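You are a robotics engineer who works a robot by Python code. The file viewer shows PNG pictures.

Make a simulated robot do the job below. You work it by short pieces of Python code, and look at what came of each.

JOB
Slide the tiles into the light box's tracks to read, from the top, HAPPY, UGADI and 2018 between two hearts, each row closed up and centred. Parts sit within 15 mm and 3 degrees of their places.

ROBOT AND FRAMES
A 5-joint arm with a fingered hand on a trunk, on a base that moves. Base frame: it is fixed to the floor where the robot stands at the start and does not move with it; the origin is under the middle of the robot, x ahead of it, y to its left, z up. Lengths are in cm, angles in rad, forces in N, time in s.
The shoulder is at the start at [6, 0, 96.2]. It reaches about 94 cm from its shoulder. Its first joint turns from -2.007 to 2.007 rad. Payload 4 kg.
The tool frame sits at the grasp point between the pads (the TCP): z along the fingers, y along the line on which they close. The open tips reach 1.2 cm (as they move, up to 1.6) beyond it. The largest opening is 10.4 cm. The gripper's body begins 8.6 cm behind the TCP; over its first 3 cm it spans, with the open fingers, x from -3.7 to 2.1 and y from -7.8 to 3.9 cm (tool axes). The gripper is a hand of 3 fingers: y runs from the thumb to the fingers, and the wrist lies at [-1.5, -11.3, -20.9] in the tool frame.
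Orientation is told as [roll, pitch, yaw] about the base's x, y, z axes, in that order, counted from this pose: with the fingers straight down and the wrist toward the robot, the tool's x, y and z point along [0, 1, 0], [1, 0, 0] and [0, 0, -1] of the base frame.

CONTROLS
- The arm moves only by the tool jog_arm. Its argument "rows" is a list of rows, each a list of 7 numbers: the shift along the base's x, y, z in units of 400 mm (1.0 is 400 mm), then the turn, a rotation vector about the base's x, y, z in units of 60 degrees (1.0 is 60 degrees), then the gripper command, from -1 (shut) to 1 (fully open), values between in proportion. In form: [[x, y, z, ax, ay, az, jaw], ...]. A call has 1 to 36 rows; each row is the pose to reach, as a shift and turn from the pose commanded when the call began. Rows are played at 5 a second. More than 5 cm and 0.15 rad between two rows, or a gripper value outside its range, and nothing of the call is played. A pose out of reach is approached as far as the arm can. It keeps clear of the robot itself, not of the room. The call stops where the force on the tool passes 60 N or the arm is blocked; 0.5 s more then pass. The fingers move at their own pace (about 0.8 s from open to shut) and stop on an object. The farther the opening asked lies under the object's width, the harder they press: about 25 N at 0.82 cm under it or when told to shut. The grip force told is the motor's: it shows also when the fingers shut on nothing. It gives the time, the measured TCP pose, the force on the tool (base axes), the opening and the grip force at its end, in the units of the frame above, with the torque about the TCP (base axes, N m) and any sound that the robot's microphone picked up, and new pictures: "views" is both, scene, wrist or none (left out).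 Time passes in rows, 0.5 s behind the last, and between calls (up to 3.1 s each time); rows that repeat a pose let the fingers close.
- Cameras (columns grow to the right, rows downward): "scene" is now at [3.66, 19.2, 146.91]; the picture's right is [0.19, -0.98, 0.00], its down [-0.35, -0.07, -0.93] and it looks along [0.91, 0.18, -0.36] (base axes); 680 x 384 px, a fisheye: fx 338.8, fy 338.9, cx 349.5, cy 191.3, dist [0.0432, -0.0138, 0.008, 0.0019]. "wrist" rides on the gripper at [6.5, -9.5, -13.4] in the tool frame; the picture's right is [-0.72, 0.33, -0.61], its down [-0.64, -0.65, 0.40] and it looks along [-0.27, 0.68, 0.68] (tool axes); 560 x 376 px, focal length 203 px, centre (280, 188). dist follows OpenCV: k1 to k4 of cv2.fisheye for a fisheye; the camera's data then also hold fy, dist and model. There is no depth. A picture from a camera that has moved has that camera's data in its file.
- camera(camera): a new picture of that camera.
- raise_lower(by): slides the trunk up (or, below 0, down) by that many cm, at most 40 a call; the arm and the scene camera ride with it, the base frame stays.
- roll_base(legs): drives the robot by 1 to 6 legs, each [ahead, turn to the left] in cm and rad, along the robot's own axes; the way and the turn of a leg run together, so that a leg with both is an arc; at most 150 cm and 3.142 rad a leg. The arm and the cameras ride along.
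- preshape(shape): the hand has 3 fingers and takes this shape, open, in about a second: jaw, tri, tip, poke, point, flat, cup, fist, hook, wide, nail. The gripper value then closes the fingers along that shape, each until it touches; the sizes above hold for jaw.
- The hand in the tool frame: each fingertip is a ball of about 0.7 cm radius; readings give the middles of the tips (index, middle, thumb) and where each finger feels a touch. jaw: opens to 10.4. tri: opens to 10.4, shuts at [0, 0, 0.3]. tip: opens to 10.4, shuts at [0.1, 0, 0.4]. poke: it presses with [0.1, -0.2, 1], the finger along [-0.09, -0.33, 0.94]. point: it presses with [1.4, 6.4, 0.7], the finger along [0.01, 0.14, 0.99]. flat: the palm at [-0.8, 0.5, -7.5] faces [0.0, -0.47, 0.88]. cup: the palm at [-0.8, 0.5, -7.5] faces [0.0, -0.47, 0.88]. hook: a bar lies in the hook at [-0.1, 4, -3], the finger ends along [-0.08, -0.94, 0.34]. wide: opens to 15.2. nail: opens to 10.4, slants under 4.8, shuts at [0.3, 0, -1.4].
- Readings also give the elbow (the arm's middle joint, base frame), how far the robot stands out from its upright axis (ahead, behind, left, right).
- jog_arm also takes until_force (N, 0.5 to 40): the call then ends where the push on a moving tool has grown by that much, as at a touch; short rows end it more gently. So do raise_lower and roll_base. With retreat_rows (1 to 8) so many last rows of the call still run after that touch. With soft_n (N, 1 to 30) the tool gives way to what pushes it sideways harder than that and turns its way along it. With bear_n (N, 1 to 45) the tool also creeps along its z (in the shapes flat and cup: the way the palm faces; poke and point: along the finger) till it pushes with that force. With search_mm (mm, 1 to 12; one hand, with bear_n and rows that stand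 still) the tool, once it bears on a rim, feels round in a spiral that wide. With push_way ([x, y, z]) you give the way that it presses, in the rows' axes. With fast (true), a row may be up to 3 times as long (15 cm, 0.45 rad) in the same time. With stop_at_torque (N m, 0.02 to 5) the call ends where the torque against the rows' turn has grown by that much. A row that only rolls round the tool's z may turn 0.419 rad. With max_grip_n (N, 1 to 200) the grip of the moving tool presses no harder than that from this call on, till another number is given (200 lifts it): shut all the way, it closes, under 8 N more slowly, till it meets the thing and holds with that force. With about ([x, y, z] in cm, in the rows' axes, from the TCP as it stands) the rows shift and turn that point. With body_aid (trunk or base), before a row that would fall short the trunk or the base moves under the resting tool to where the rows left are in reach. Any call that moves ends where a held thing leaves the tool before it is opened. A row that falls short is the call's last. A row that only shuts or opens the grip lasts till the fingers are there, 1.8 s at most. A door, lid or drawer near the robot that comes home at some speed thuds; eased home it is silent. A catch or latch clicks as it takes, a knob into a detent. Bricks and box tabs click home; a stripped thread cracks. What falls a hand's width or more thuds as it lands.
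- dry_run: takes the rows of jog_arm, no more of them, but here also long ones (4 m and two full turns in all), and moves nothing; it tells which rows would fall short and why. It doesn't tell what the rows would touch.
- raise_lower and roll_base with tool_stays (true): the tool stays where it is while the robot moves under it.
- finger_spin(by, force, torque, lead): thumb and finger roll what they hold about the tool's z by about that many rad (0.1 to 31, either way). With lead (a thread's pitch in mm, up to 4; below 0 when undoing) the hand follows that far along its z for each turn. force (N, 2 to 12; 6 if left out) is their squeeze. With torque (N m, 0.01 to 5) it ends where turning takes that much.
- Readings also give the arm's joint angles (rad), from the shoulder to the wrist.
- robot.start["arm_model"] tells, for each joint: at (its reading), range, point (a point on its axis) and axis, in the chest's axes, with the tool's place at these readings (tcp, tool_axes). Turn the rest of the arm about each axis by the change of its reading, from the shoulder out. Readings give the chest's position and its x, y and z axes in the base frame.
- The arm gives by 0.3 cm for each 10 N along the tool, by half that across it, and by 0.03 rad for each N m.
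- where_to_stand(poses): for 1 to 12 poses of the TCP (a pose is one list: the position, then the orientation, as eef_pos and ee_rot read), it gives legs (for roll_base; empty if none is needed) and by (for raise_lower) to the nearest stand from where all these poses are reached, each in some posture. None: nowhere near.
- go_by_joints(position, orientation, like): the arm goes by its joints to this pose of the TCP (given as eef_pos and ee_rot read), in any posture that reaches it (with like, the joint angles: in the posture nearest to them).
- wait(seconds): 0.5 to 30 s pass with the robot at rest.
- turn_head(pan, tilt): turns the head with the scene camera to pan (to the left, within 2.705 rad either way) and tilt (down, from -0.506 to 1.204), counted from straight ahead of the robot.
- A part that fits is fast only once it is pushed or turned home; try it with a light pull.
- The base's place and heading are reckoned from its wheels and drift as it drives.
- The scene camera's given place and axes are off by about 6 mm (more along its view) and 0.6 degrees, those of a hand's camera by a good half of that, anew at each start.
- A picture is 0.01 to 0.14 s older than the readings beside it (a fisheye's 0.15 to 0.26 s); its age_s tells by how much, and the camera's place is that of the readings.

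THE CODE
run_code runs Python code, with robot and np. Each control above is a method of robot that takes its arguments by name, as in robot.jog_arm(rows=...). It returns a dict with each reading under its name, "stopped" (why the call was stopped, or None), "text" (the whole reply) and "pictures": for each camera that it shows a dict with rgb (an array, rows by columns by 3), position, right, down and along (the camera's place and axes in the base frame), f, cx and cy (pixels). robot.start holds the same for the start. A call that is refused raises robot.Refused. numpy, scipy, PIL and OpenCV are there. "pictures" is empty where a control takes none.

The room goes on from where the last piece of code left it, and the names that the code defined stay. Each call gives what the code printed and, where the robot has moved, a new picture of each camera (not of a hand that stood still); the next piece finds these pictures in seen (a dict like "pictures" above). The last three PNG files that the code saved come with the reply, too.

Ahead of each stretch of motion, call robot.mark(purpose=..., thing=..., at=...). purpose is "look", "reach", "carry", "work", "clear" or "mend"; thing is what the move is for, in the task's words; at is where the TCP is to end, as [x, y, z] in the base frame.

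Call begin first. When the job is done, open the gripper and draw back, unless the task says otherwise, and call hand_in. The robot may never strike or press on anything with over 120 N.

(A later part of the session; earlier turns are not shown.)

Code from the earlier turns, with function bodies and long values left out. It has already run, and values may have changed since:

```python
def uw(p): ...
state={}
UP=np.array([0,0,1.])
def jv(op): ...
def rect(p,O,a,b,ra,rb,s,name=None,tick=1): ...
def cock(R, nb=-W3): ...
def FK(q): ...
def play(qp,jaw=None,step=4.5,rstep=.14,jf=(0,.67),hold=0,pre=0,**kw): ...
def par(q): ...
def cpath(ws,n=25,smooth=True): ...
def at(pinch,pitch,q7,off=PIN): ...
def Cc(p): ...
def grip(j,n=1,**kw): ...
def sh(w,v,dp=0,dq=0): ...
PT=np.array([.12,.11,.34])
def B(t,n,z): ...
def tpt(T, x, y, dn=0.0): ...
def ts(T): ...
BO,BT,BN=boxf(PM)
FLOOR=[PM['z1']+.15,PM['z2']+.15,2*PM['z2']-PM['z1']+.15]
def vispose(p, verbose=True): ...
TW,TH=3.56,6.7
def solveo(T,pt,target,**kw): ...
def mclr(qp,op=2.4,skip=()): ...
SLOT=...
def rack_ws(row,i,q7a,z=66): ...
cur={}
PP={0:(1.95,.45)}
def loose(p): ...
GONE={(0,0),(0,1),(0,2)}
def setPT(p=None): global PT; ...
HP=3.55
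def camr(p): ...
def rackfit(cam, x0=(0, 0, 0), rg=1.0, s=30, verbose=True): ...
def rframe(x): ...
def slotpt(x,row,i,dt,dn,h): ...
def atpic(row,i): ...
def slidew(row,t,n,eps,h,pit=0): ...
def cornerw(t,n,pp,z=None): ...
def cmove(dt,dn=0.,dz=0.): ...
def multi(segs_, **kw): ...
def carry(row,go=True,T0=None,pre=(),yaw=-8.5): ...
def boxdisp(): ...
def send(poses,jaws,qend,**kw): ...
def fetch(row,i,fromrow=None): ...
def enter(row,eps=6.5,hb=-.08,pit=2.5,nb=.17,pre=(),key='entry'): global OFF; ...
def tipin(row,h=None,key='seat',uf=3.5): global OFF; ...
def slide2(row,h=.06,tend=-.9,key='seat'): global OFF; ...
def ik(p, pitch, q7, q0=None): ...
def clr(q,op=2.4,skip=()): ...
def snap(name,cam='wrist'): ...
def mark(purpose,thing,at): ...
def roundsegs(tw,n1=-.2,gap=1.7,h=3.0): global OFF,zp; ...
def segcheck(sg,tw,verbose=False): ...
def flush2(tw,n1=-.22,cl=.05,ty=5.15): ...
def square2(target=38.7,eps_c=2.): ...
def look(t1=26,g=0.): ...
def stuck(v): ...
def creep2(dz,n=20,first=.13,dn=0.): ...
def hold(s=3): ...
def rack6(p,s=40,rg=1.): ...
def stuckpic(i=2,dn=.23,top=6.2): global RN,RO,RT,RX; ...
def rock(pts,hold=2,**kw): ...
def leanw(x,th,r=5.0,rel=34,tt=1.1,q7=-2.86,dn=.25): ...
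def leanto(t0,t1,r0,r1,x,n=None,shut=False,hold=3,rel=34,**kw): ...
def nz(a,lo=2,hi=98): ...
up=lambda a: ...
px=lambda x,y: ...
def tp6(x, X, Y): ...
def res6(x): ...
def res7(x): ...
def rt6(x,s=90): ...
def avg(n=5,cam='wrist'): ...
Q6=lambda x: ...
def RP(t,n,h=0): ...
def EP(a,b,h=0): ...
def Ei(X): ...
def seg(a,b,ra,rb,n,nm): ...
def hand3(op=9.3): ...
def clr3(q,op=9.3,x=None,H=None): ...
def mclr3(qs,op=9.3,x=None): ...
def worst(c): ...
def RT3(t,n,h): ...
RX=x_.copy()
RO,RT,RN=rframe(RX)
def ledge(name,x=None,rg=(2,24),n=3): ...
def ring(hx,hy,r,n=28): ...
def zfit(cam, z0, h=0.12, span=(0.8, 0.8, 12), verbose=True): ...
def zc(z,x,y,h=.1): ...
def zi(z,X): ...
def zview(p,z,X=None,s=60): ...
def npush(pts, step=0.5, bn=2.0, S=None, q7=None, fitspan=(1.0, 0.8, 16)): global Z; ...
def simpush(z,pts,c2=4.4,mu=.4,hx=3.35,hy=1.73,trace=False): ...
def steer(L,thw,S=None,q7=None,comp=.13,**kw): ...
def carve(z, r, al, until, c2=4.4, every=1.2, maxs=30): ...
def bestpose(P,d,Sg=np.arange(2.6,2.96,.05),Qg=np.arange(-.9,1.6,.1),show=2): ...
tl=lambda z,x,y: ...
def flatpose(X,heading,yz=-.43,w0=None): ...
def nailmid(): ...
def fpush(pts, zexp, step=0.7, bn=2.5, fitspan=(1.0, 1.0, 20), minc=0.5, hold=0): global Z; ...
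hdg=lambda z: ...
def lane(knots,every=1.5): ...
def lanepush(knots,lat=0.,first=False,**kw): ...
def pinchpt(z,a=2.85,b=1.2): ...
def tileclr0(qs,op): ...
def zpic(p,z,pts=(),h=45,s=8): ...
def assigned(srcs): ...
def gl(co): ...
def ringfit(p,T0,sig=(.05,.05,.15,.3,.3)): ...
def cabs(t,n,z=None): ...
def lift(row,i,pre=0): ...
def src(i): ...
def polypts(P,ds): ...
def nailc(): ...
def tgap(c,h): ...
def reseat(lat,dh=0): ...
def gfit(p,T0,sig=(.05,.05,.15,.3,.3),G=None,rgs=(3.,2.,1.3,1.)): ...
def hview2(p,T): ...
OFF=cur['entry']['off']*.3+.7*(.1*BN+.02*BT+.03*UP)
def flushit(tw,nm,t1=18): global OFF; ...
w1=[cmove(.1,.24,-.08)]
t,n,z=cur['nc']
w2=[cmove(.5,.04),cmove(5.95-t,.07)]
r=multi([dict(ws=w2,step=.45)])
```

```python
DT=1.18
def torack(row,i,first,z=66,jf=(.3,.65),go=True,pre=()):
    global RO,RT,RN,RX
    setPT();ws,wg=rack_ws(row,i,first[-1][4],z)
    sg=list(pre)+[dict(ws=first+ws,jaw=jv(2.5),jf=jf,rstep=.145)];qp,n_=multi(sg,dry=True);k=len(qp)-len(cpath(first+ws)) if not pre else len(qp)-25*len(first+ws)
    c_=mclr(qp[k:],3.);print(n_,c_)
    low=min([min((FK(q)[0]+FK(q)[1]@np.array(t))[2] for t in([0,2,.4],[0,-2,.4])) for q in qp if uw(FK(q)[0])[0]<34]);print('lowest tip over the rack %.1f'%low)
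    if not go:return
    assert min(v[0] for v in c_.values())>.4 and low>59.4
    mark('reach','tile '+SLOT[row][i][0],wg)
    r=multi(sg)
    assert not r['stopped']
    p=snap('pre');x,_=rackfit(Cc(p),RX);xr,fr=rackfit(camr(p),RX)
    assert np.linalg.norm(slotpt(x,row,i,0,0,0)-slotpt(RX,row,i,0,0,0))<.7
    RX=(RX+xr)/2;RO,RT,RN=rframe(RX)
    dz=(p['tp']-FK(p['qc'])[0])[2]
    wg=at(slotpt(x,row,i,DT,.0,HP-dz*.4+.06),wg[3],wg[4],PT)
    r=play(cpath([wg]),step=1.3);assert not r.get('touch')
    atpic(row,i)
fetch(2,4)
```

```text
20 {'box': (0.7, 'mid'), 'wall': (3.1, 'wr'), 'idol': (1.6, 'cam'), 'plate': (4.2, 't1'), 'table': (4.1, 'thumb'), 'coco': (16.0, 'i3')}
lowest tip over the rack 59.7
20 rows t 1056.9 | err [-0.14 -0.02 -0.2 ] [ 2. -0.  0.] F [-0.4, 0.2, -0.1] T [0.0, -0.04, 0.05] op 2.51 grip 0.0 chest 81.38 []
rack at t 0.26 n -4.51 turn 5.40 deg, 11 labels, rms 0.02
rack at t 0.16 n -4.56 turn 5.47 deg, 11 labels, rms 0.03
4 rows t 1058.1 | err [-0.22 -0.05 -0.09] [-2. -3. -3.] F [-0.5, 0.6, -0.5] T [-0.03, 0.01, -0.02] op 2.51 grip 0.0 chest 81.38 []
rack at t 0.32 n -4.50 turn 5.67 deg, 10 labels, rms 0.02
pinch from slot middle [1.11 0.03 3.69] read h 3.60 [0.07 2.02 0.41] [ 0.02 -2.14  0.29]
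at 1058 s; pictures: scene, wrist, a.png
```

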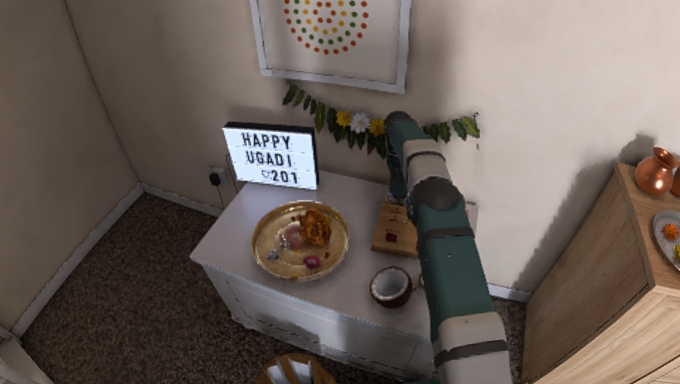

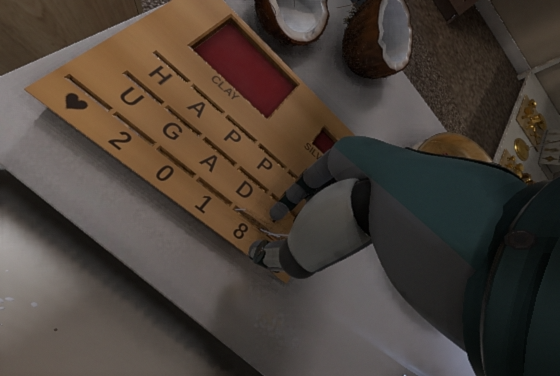

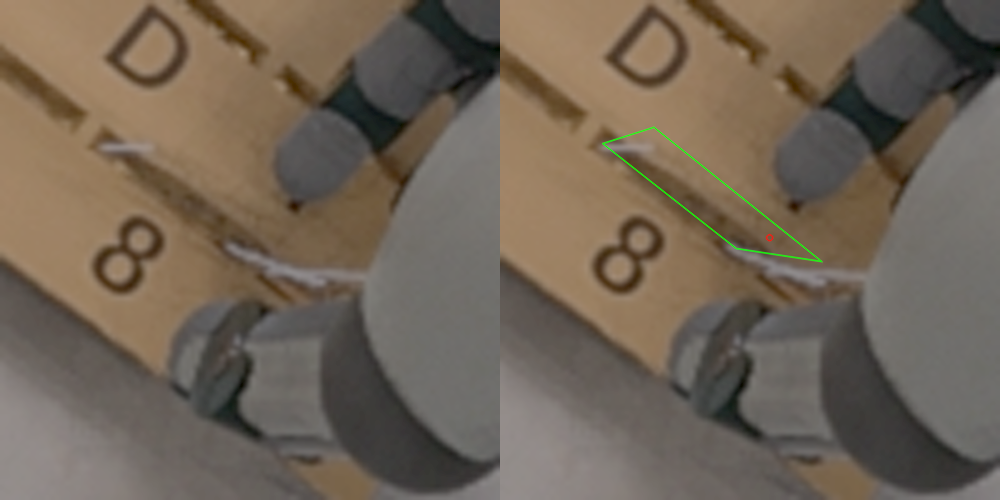

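```python
def pick2(row,i,gn=4,n_=-.02,dt=1.22):
    nm,tc,n0=SLOT[row][i];GONE.add((row,i));p=cur['at']
    ck=cock(FK(state['qc'])[1],-RN);cur['phi0']=ck[3];print('cock',ck.round(1))
    d=np.array([dt,n_])-cur['pin'][:2];d=np.where(np.abs(d)>.09,d,0)
    w=sh(par(state['qc']),d[0]*RT+d[1]*RN);q=ik(w[:3],*w[3:])[0];k=int(np.abs(d).max()>0)
    r=send([FK(q)]*(k+1),[state['jaw']]*k+[-1],q,max_grip_n=gn)
    t=r.get('touch');print(r['fingertips'],'F_n %.1f'%(np.array(r['force'])@RN));assert t and t[0] and t[2]
    return lift(row,i)
ok=pick2(2,4);print(ok)
```

```text
cock [24.6 24.5  2.   3.9]
2 rows t 1059.7 | err [-0.15  0.   -0.17] [-0. -1. -3.] F [-2.4, 0.8, -0.3] T [0.09, 0.05, -0.02] op 0.0 grip 4.4 chest 81.38 ['touch: [[0.01, 0.15, 0.65], -, [-0.04, -0.91, -0.87]]']
[[0.11, 0.49, 0.37], [-0.92, -0.48, -4.91], [0.02, -1.06, 0.26]] F_n -2.4
wall (1.8, 'wr')
14 rows t 1062.8 | err [-0.1  -0.07 -0.04] [-3. -3. -3.] F [0.1, 0.7, 0.7] T [-0.02, 0.02, 0.02] op 0.0 grip 4.1 chest 81.38 ['touch: [[0.12, -0.15, 0.29], -, [0.01, -0.33, 0.29]]']
[[0.14, 0.31, 0.38], [-0.85, -0.34, -5.52], [-0.06, -0.73, 0.34]] None
rack at t 0.19 n -4.48 turn 5.62 deg, 10 labels, rms 0.02
True
at 1063 s; pictures: scene, wrist, b.png
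```

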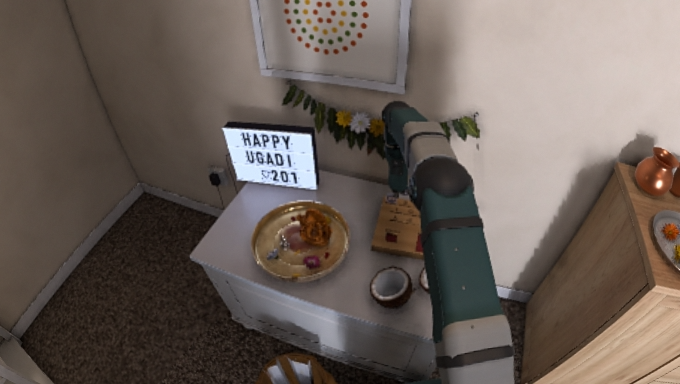

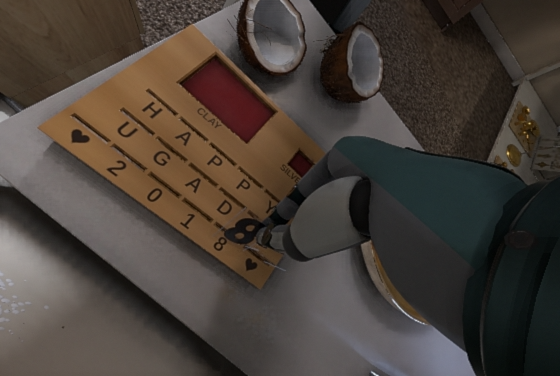

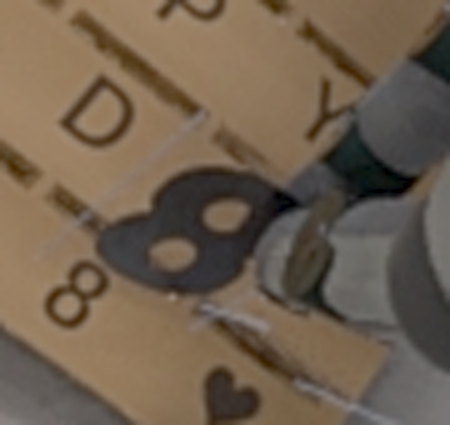

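```python
carry(2,T0=np.r_[np.radians([5.5,3.5,cur['phi0']+2.5]),3.05,1.3]);boxdisp()
```

```text
{'box': (5.3, 'thumb'), 'wall': (0.4, 'i3'), 'idol': (8.6, 'i3'), 'plate': (8.5, 't2'), 'table': (5.5, 'thumb'), 'coco': (16.2, 'i3')}
tile lowest 52.1 to other tiles (0.44, (2, 5, 0)) max t -1.10
34 rows t 1070.0 | err [-0.23 -0.17  0.04] [-4.  1.  3.] F [-1.3, 0.4, 0.7] T [-0.02, -0.01, -0.01] op 0.0 grip 4.0 chest 81.38 ['touch: [[0.11, -0.13, 0.41], -, [0.08, -0.35, 0.44]]']
box moved t -0.06 n 0.08 turn -0.02 deg ['rail0', 'rail1', 'rail2', 'back', 'face0', 'face1', 'face2', 'bot'] cost 1.8
vision-cmd (t,n,z) [-0.21 -0.02  0.06] rot [-3.  0.  3.] edges 8 cost 1.8
fit 49.8 ax 9.5 az 2.3 phi 4.0 a 2.94 b 1.22 {'L': 13.4, 'To': 6.9, 'Bo': 8.6, 'R': 3.9}
seen: eps,yaw,pit [29.5 -4.3  1.8] pinch [-6.43  0.67 57.2 ] {'TL': array([-4.48,  0.86, 59.71]), 'BL': array([-1.18,  1.06, 53.88]), 'BR': array([-4.22,  0.8 , 52.15]), 'TR': array([-7.51,  0.59, 57.98])}
box from start: end t 0.14 n 0.74, middle t 0.15 n 0.71, turn 0.1
at 1070 s; pictures: scene, wrist, a.png
```

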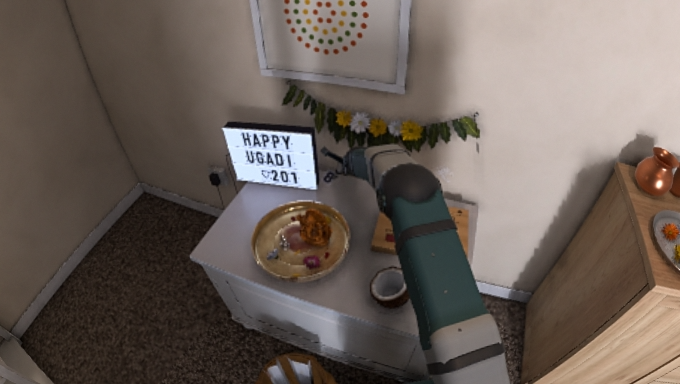

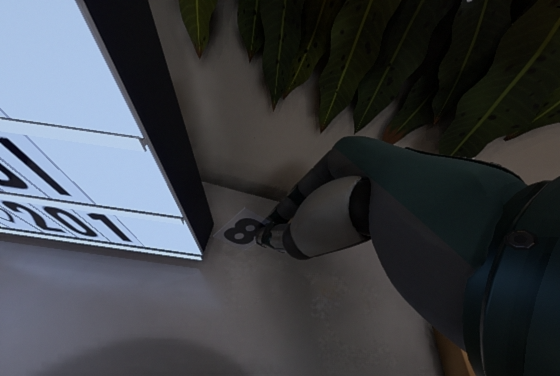

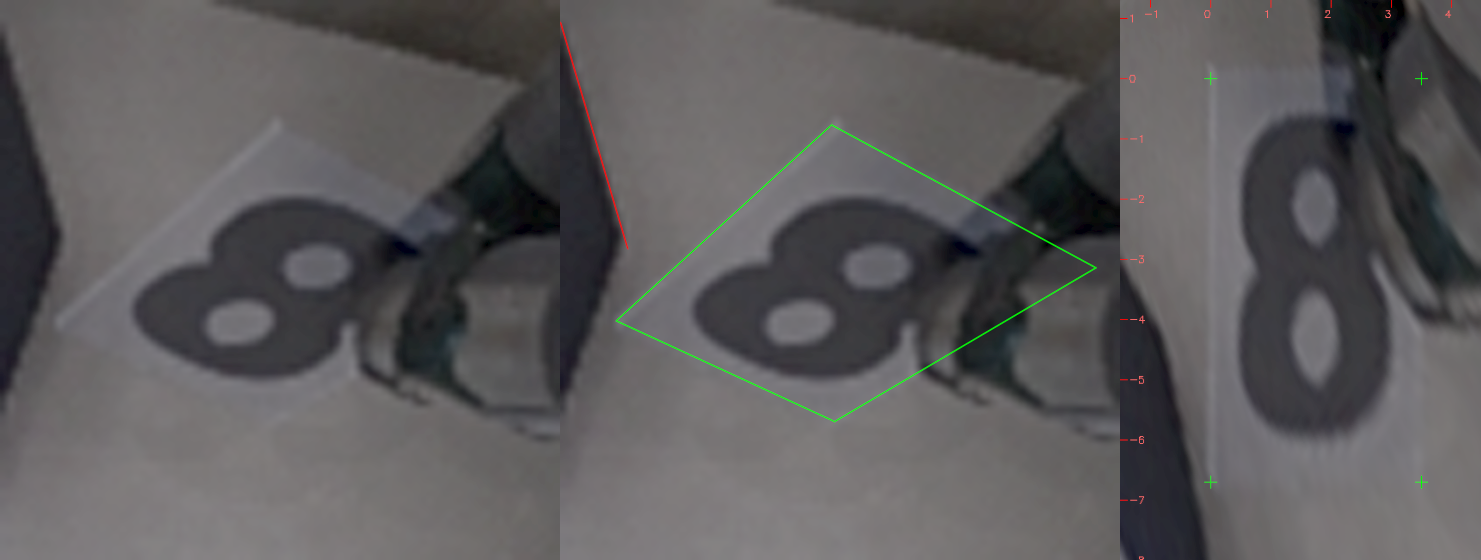

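```python
square2(target=40.2);print(ts(cur['T']));boxdisp()
```

```text
dS -0.135
q [-0.16  1.11  1.12 -0.01  0.97] e 0.01 eps,yaw,pit [ 2.  -6.1  4.3] pinch [-3.06  0.39 59.16] TL [-0.18  0.61 60.5 ] BL [ 0.05  1.12 53.82] BR [-3.42  0.74 53.67]
expect ax 9.5 az 2.3 phi 34.8 a 2.94 b 1.22
17 {'box': (2.1, 'thumb'), 'wall': (1.6, 'palm'), 'idol': (7.1, 'p3'), 'plate': (6.5, 't2'), 'table': (4.7, 'thumb'), 'coco': (16.8, 'fore')}
17 rows t 1073.8 | err [-0.28 -0.03 -0.22] [-1.  1.  1.] F [-0.5, -0.1, 0.2] T [-0.02, -0.01, 0.01] op 0.0 grip 4.2 chest 81.38 ['touch: [[0.01, -0.14, 0.45], -, [0.16, -0.18, 0.47]]']
box moved t 0.08 n -0.08 turn -0.01 deg ['rail0', 'rail1', 'rail2', 'back', 'face0', 'face1', 'bot'] cost 4.1
vision-cmd (t,n,z) [-0.2 -0.1 -0.1] rot [-2.  0.  1.] edges 7 cost 4.2
fit 41.4 ax 10.1 az 1.7 phi 32.3 a 3.05 b 1.15 {'L': 6.4, 'To': 10.4, 'Bo': 6.8, 'R': 1.4}
glyph ax 10.5 az 2.1 phi 30.6 a 2.98 b 1.15 n 186 of 626 mad 0.14
seen: eps,yaw,pit [ 9.6 -7.   3.7] pinch [-4.1  -1.36 57.2 ] {'TL': array([-1.35, -1.07, 58.85]), 'BL': array([-0.23, -0.64, 52.26]), 'BR': array([-3.65, -1.06, 51.65]), 'TR': array([-4.77, -1.49, 58.25])}
ax 10.3 az 1.9 phi 31.5 a 3.02 b 1.15
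box from start: end t 0.20 n 0.68, middle t 0.21 n 0.64, turn 0.1
at 1074 s; pictures: scene, wrist, a.png
```

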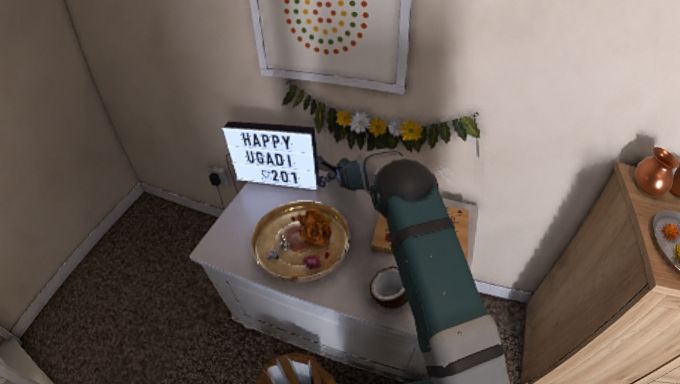

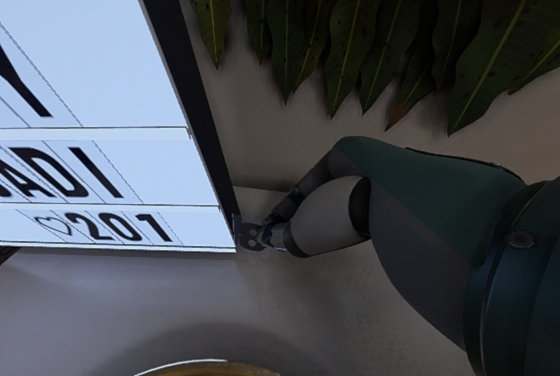

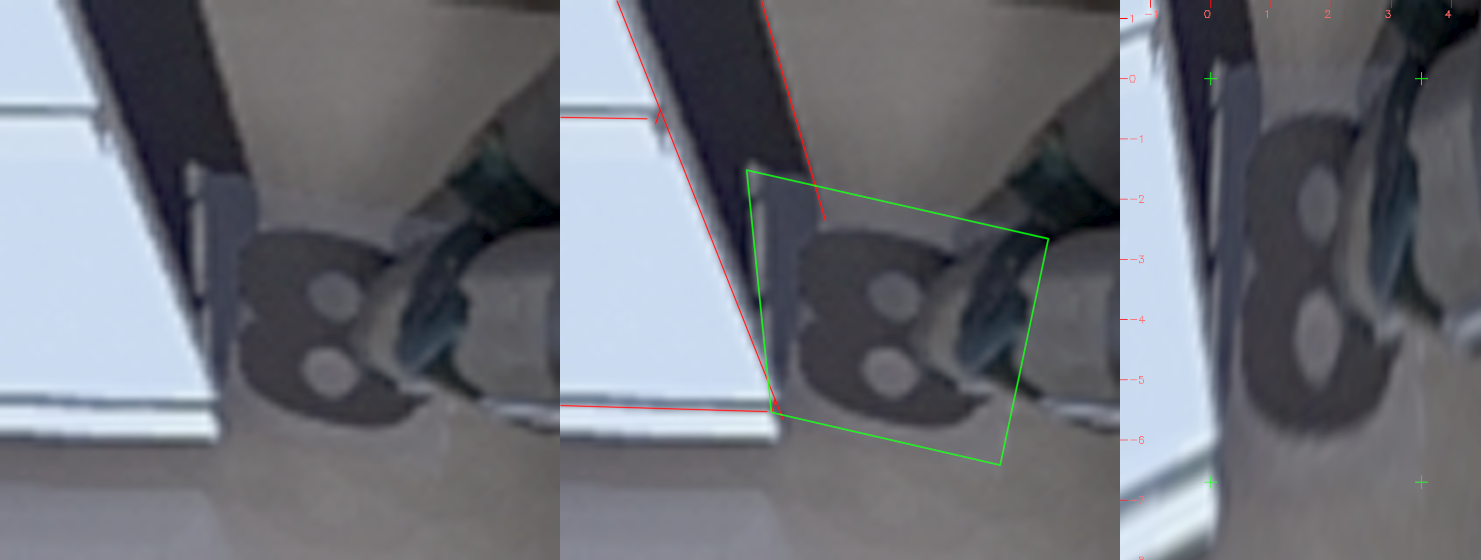

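```python
T=cur['T']=np.r_[np.radians([10.3,2.,31.]),2.97,1.19]
def enter2(hb=-.05):
    global OFF
    T=cur['T'];OFF=cur['entry']['off']*.3+.7*(.1*BN+.02*BT+.03*UP);F=FLOOR[2]
    wB=solveo(T,tpt(T,0,TH),(.46,.17,F-.05),eps=6.5,pit=2.5);c1=clr(ik(wB[:3],*wB[3:])[0],.2);print(c1)
    w=slidew(2,-.75,0.,2.4,.05);c2=clr(ik(w[:3],*w[3:])[0],.2);print(c2)
    assert min(v[0] for v in c1.values())>.5 and min(v[0] for k,v in c2.items() if k!='box')>.5
    enter(2,hb=hb);print(ts(cur['Ts']))
enter2()
```

```text
{'box': (2.3, 'thumb'), 'wall': (3.7, 'palm'), 'idol': (7.8, 'wr'), 'plate': (6.5, 't2'), 'table': (4.8, 'thumb'), 'coco': (18.8, 'fore')}
{'box': (0.1, 'thumb'), 'wall': (2.9, 'palm'), 'idol': (9.3, 'wr'), 'plate': (7.3, 't2'), 'table': (5.3, 'thumb'), 'coco': (20.3, 'fore')}
q [-0.17  1.16  1.08  0.06  0.95] e 0.01 eps,yaw,pit [ 6.5 -4.2  2.5] pinch [-3.05 -0.32 56.53] TL [-0.25 -0.16 58.06] BL [ 0.51  0.14 51.41] BR [-2.96 -0.12 51.  ]
8 rows t 1075.6 | err [-0.08 -0.02 -0.06] [ 3. -3. -5.] F [-0.4, -0.6, -1.0] T [0.02, 0.0, -0.02] op 0.0 grip 3.9 chest 81.38 ['touch: [[0.12, -0.09, 0.35], -, [0.05, -0.08, 0.36]]']
box moved t 0.04 n 0.02 turn -0.11 deg ['rail0', 'rail1', 'rail2', 'back', 'face0', 'face1', 'bot'] cost 2.8
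vision-cmd (t,n,z) [-0.11 -0.02 -0.05] rot [ 3. -3. -3.] edges 7 cost 3.1
fit 33.2 ax 11.1 az 2.1 phi 30.5 a 2.91 b 1.17 {'L': 1.9, 'To': 9.4, 'Bo': 8.6, 'R': 0.7}
glyph ax 11.0 az 2.3 phi 30.7 a 2.98 b 1.17 n 146 of 626 mad 0.15
free seen: eps,yaw,pit [ 6.7 -4.3  2.6] pinch [-3.18 -0.35 56.48] {'TL': array([-0.38, -0.18, 58.02]), 'BL': array([ 0.4 ,  0.12, 51.37]), 'BR': array([-3.06, -0.14, 50.95]), 'TR': array([-3.84, -0.44, 57.6 ])}
seen: eps,yaw,pit [ 7.1 -3.6  2.8] pinch [-3.18 -0.35 56.48] {'TL': array([-0.41, -0.22, 58.01]), 'BL': array([ 0.41,  0.11, 51.37]), 'BR': array([-3.05, -0.11, 50.93]), 'TR': array([-3.88, -0.44, 57.57])}
bottom edge over floor at the mouth -0.13 (free -0.13)
ax 11.0 az 2.2 phi 30.6 a 2.94 b 1.17
at 1076 s; pictures: scene, wrist, a.png, b.png
```

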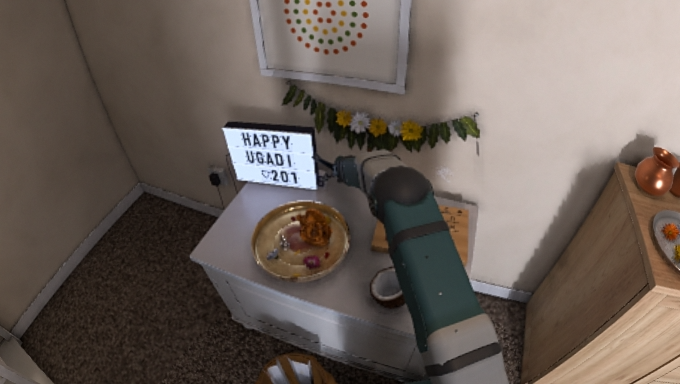

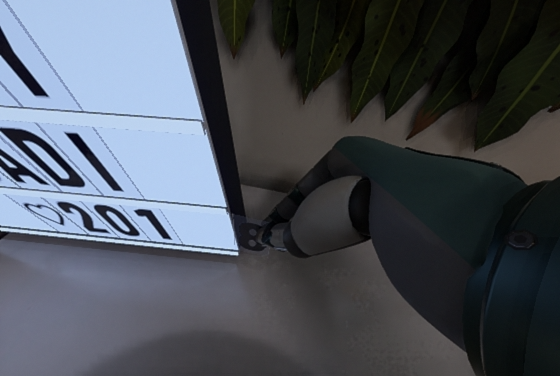

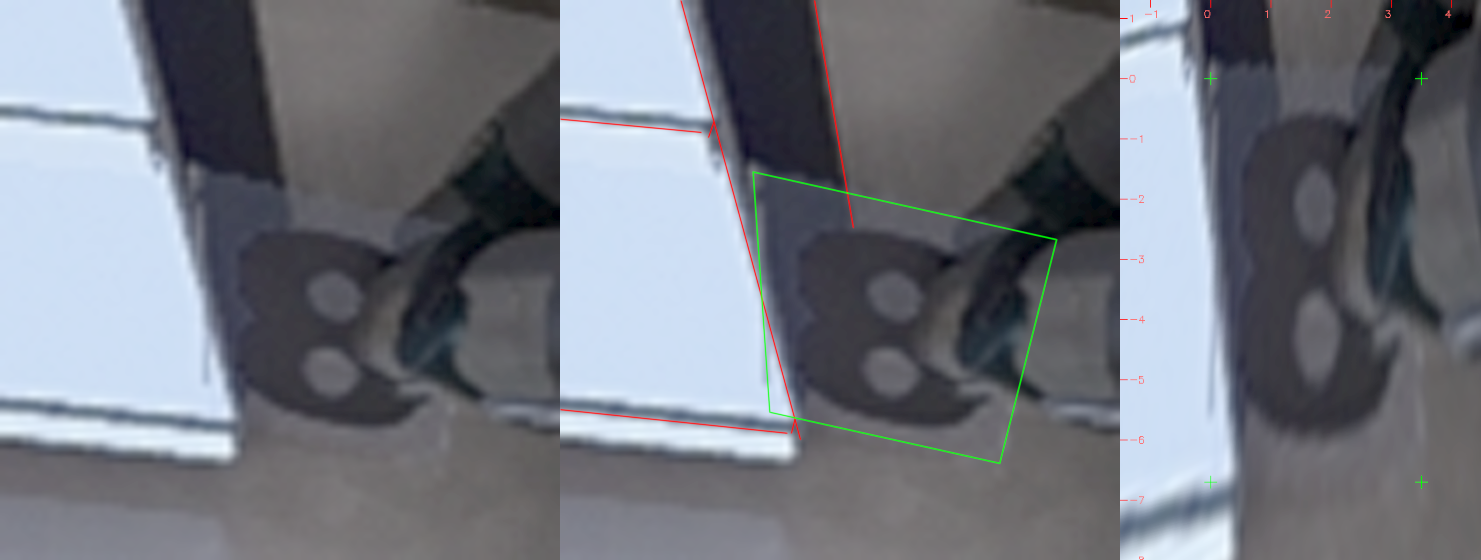

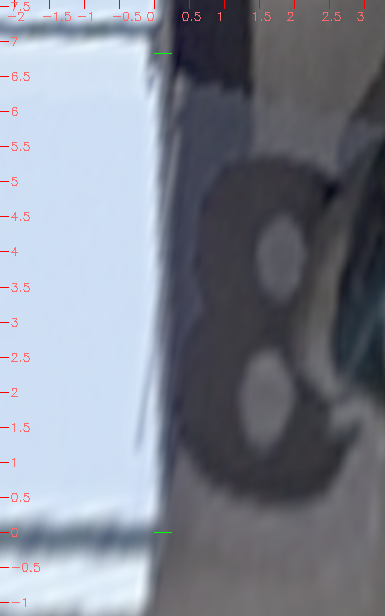

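```python
mark('carry','tile 8 into its track',B(-.75,-.1,FLOOR[2]+5.5))
tipin(2,h=-.05);print(ts(cur['Ts']));boxdisp()
```

```text
q [-0.17  1.17  1.01  0.15  0.95] e 0.01 eps,yaw,pit [ 5.3 -4.4  0.3] pinch [-3.09  0.04 56.62] TL [-0.25  0.27 58.08] BL [ 0.37  0.3  51.41] BR [-3.11  0.03 51.09]
q [-0.18  1.2   0.94  0.22  0.89] e 0.01 eps,yaw,pit [ 2.8 -1.8  0. ] pinch [-2.3   0.05 56.81] TL [ 0.61  0.14 58.15] BL [ 0.93  0.14 51.46] BR [-2.56  0.04 51.29]
6 rows t 1077.4 | err [-0.21 -0.06  0.12] [-3.  2.  3.] F [0.6, 0.0, -0.2] T [0.02, 0.0, -0.01] op 0.0 grip 4.3 chest 81.38 ['touch: [[0.13, -0.07, 0.41], -, [0.1, -0.21, 0.41]]']
box moved t 0.01 n 0.02 turn 0.05 deg ['rail0', 'rail1', 'rail2', 'back', 'face0', 'face1', 'bot'] cost 4.8
vision-cmd (t,n,z) [-0.12 -0.09  0.02] rot [-1.  1.  2.] edges 7 cost 4.8
fit 44.8 ax 11.6 az 1.9 phi 30.7 a 2.90 b 1.12 {'L': 9.8, 'To': 7.8, 'Bo': 10.4, 'R': 0.9}
glyph ax 11.8 az 2.3 phi 31.1 a 2.98 b 1.18 n 199 of 626 mad 0.19
free seen: eps,yaw,pit [ 2.7 -1.7 -0. ] pinch [-2.43 -0.05 56.84] {'TL': array([ 0.48,  0.04, 58.17]), 'BL': array([ 0.8 ,  0.04, 51.48]), 'BR': array([-2.69, -0.06, 51.31]), 'TR': array([-3.01, -0.06, 58.  ])}
seen: eps,yaw,pit [ 2.8 -0.5  0.6] pinch [-2.43 -0.05 56.84] {'TL': array([ 0.45, -0.04, 58.13]), 'BL': array([ 0.78,  0.04, 51.44]), 'BR': array([-2.72,  0.01, 51.27]), 'TR': array([-3.04, -0.06, 57.96])}
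bottom edge over floor at the mouth -0.05 (free -0.01)
ax 11.7 az 2.1 phi 30.9 a 2.94 b 1.15
box from start: end t 0.22 n 0.69, middle t 0.23 n 0.67, turn 0.1
at 1077 s; pictures: scene, wrist, a.png, b.png
```

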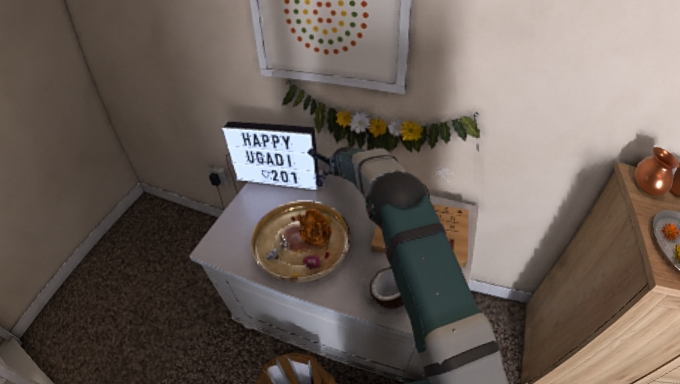

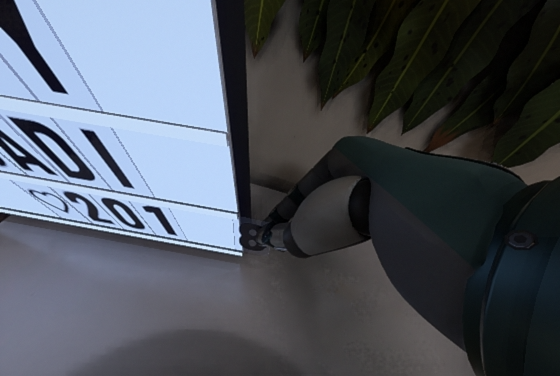

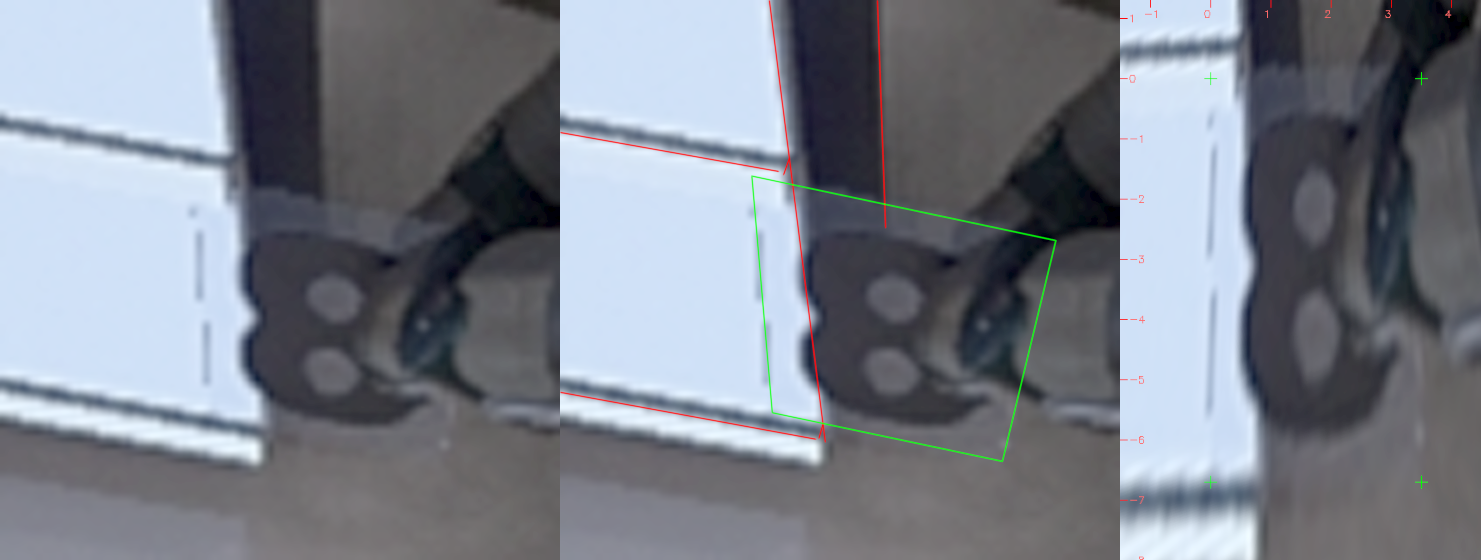

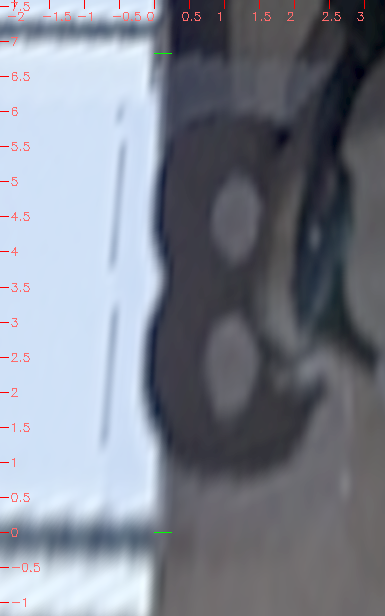

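```python
slide2(2,h=0.0,tend=-.66);print(state['r'].get('touch'));boxdisp()
p=cur['in'];loose(p);rect(p['lcam'],B(0,-.08,0),-BT,UP,(-7.5,2.5),(50,59.5),80,'c.png',1)
```

```text
q [-0.18  1.2   0.94  0.22  0.89] e 0.01 eps,yaw,pit [ 2.9 -1.8  0. ] pinch [-2.22  0.04 56.82] TL [ 0.68  0.14 58.15] BL [ 1.02  0.14 51.46] BR [-2.48  0.03 51.29]
q [-0.19  1.23  0.87  0.26  0.88] e 0.01 eps,yaw,pit [ 2.4 -0.3  0. ] pinch [-0.61 -0.03 56.95] TL [ 2.31 -0.01 58.26] BL [ 2.59 -0.01 51.57] BR [-0.91 -0.03 51.42]
8 rows t 1079.3 | err [-0.07 -0.02 -0.05] [ 1.  1. -1.] F [0.2, -0.7, 0.2] T [0.03, 0.0, -0.02] op 0.0 grip 3.9 chest 81.38 ['touch: [[0.13, -0.13, 0.36], -, [0.06, -0.19, 0.38]]']
box moved t -0.01 n 0.09 turn -0.10 deg ['rail0', 'rail1', 'rail2', 'back', 'face0', 'face1', 'bot'] cost 9.3
vision-cmd (t,n,z) [-0.02  0.05 -0.11] rot [ 4. -1. -1.] edges 7 cost 9.0
seen: eps,yaw,pit [ 2.6 -0.3 -0.1] pinch [-0.63 -0.03 56.84] {'TL': array([ 2.29, -0.01, 58.16]), 'BL': array([ 2.59, -0.02, 51.47]), 'BR': array([-0.91, -0.04, 51.31]), 'TR': array([-1.21, -0.03, 58.01])}
[[0.13, -0.13, 0.36], None, [0.06, -0.19, 0.38]]
box from start: end t 0.22 n 0.75, middle t 0.22 n 0.73, turn 0.0
at 1079 s; pictures: scene, wrist, a.png, b.png, c.png
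```

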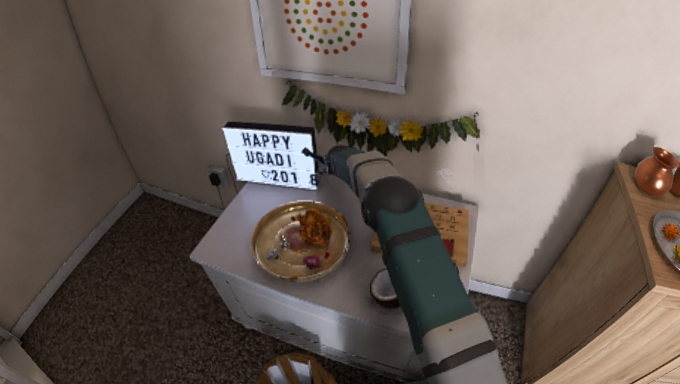

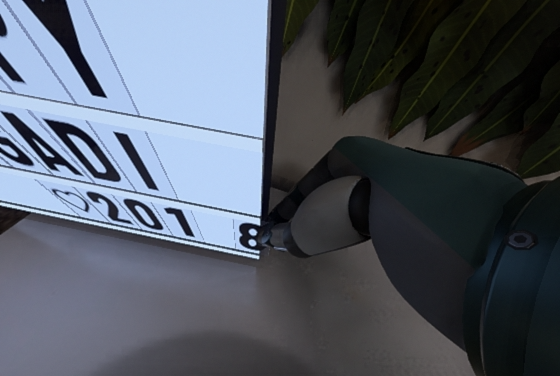

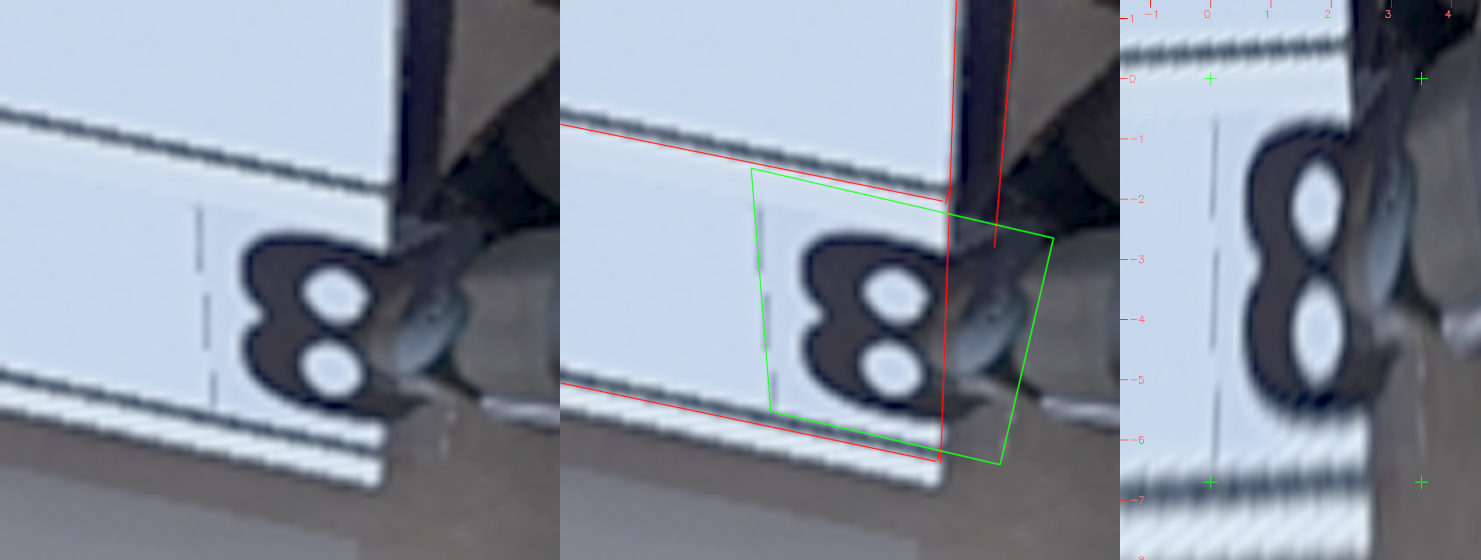

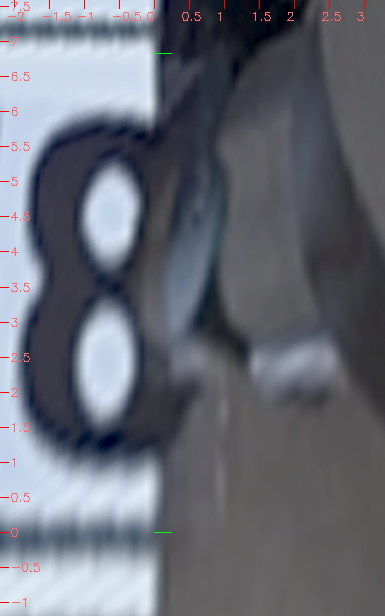

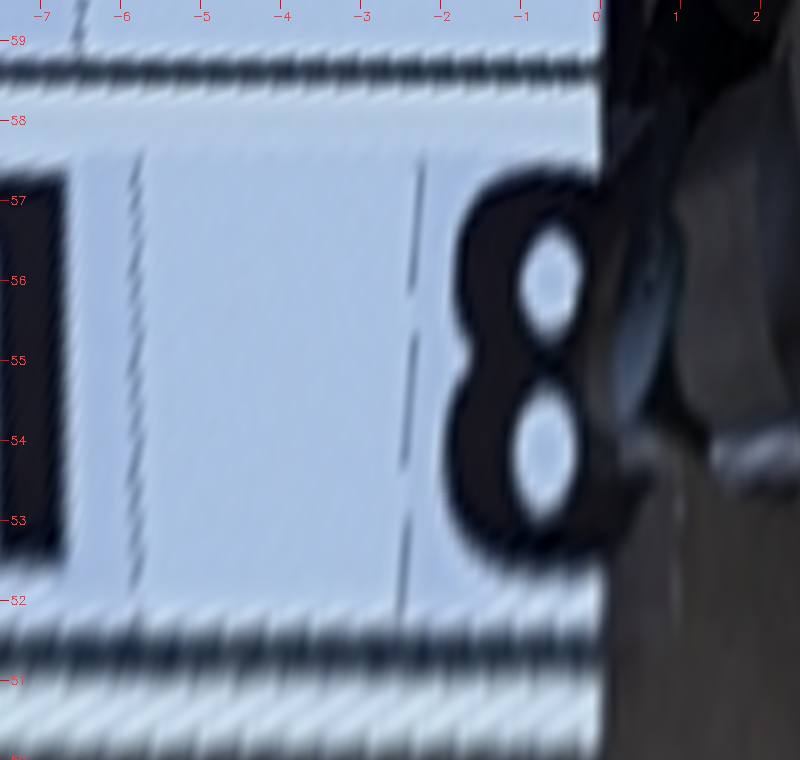

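```python
def openlook(nm):
    mark('clear','let go of tile '+nm,state['p'])
    r=grip(jv(2.6),2);print(r['fingertips'],r.get('touch'))
    p=avg(3);vispose(p);loose(p);cur['rel']=p;p['lcam']['rgb']=p['rgb'];rect(p['lcam'],B(0,-.08,0),-BT,UP,(-7.5,2.5),(50,59.5),80,'c.png',1)
openlook('8')
```

```text
2 rows t 1080.9 | err [-0.06 -0.   -0.05] [ 1.  1. -1.] F [0.7, 0.0, 0.4] T [0.01, -0.02, -0.02] op 2.72 grip 0.0 chest 81.38 ['mean force: [-0.2, -0.37, 0.07]']
[[0.02, 2.17, 0.43], [-0.86, -0.4, -4.69], [0.02, -2.07, 0.3]] None
vision-cmd (t,n,z) [ 0.01  0.05 -0.11] rot [ 4. -1. -1.] edges 7 cost 10.3
at 1081 s; pictures: scene, wrist, c.png
```

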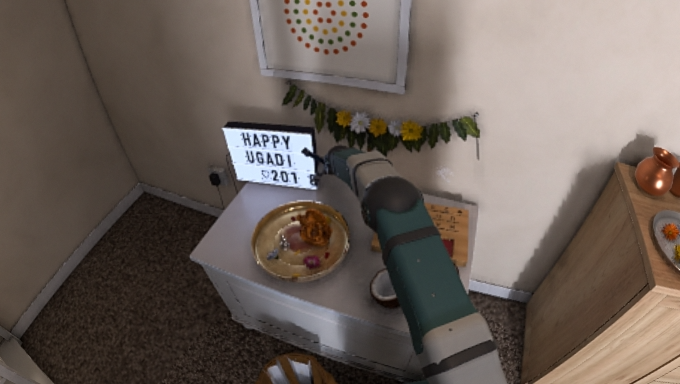

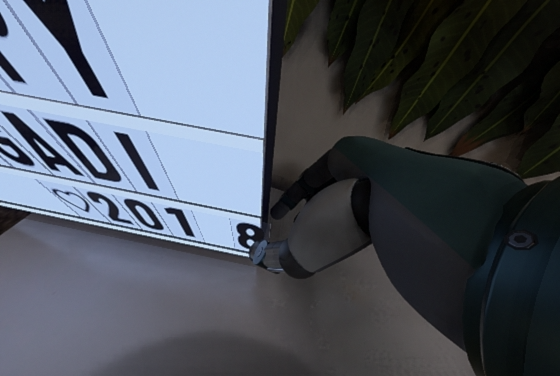

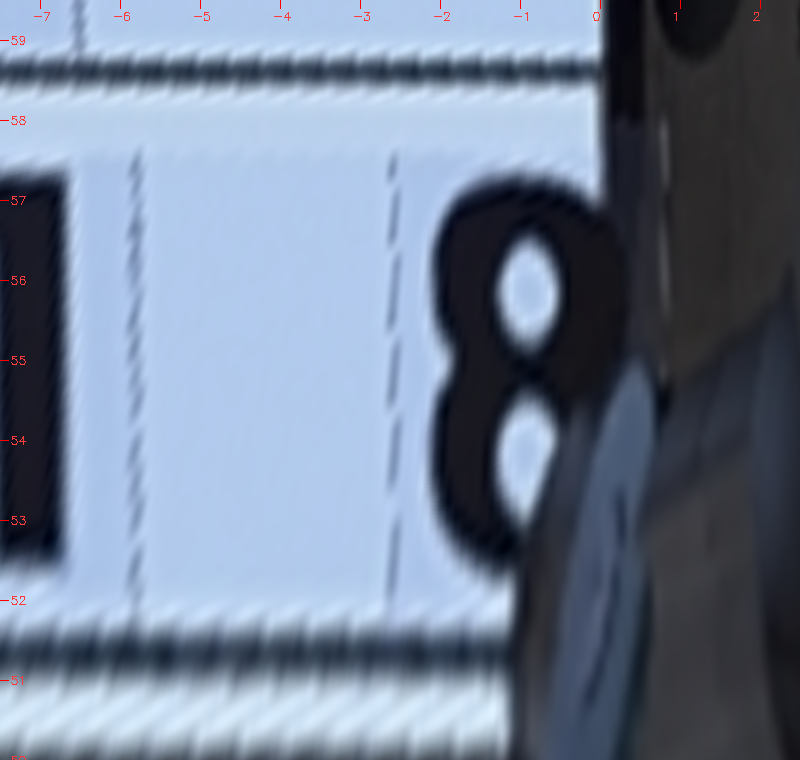

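```python
flushit(-.95,'8',t1=21)
```

```text
18 {'box': (1.2, 'thumb'), 'wall': (2.8, 'palm'), 'idol': (2.3, 'cam'), 'plate': (3.3, 't1'), 'table': (3.9, 'thumb'), 'coco': (20.3, 'cam')} tile (0.72, 'i1')
29 rows t 1086.9 | err [-0.36 -0.09  0.05] [ 0.  5. -1.] F [-0.8, -0.1, -0.3] T [0.02, 0.0, 0.0] op 9.49 grip 0.0 chest 81.38 []
None
box moved t -0.14 n -0.04 turn 0.24 deg ['rail0', 'rail1', 'rail2', 'left2', 'bot'] cost 12.3
vision-cmd (t,n,z) [-0.21 -0.17 -0.01] rot [ 3.  5. -2.] edges 5 cost 12.4
nail corner [-0.7  -0.18 54.15] nominal [-0.56 -0.13 54.14] tips [-0.01  5.32  0.39]
box from start: end t 0.13 n 0.72, middle t 0.14 n 0.67, turn 0.2
at 1087 s; pictures: scene, wrist, a.png, b.png
```

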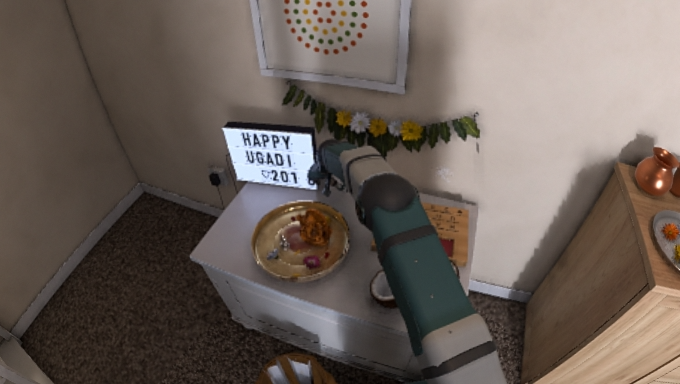

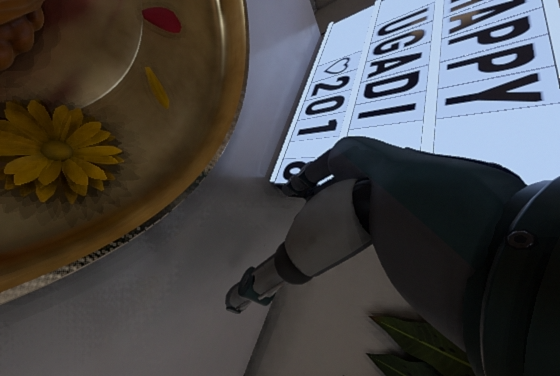

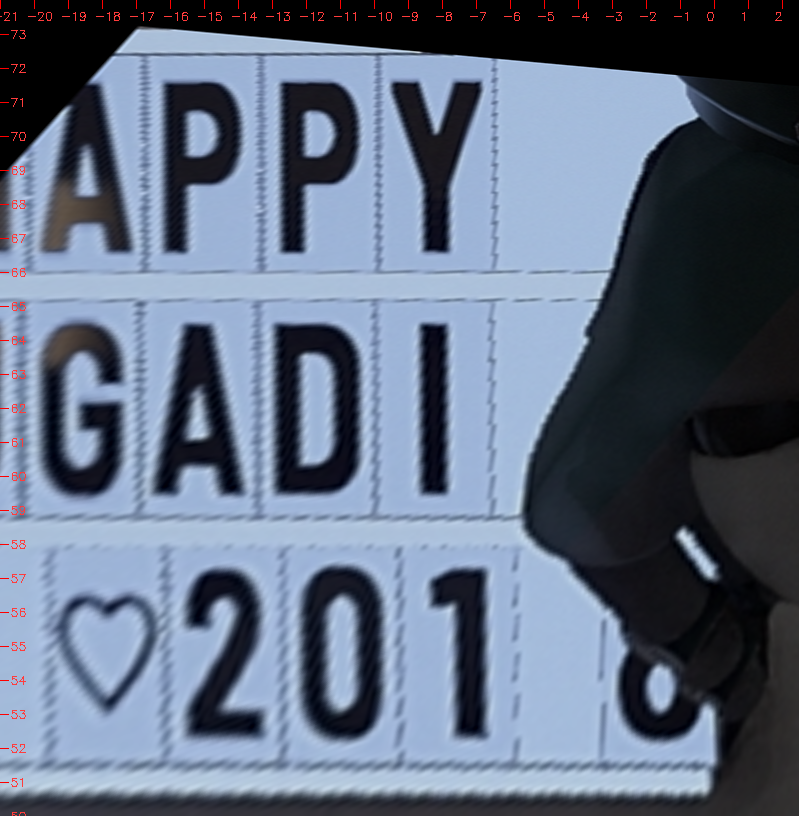

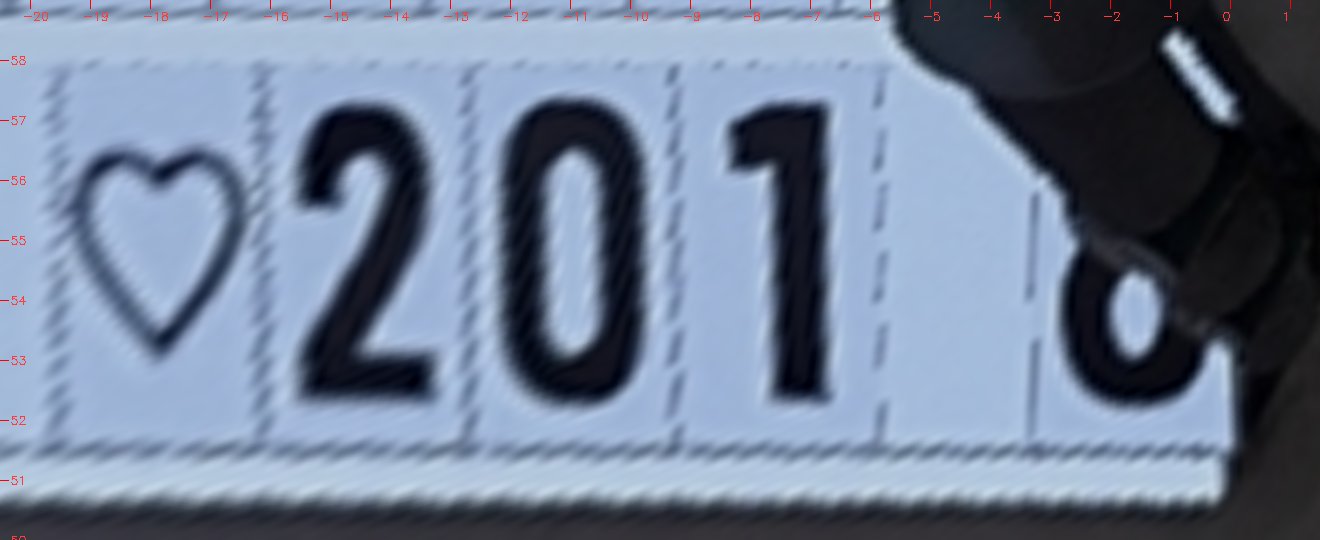

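```python
t,n,z=cur['nc']
w1=[cmove(.05,.16)];w2=[cmove(1.2,.18),cmove(3.15-t,.21)]
mark('work','push tile 8 along its track',w2[-1])
r=multi([dict(ws=w1,step=.2),dict(ws=w2,step=.4)]);print(r['fingertips'][0],r.get('touch'))
look(t1=22,g=.8);boxdisp()
rect(cur['push']['lcam'],B(0,-.08,0),-BT,UP,(-22,1.5),(50,59),52,'b.png',1)
```

```text
14 rows t 1090.1 | err [-0.15 -0.21  0.03] [-0. -1. -2.] F [0.5, -0.2, 0.2] T [0.0, 0.02, -0.06] op 9.49 grip 0.0 chest 81.38 []
[0.01, 5.45, 0.36] None
box moved t 0.13 n 0.28 turn 0.57 deg ['rail0', 'rail1', 'rail2', 'left1', 'face2', 'left2', 'bot'] cost 12.7
vision-cmd (t,n,z) [-0.18 -0.04 -0.02] rot [ 3. -1. -3.] edges 7 cost 12.8
nail corner [ 3.16  0.01 54.16] nominal [ 3.17  0.01 54.16] tips [0.01 5.45 0.36]
box from start: end t 0.24 n 0.94, middle t 0.26 n 0.77, turn 0.6
at 1090 s; pictures: scene, wrist, a.png, b.png
```

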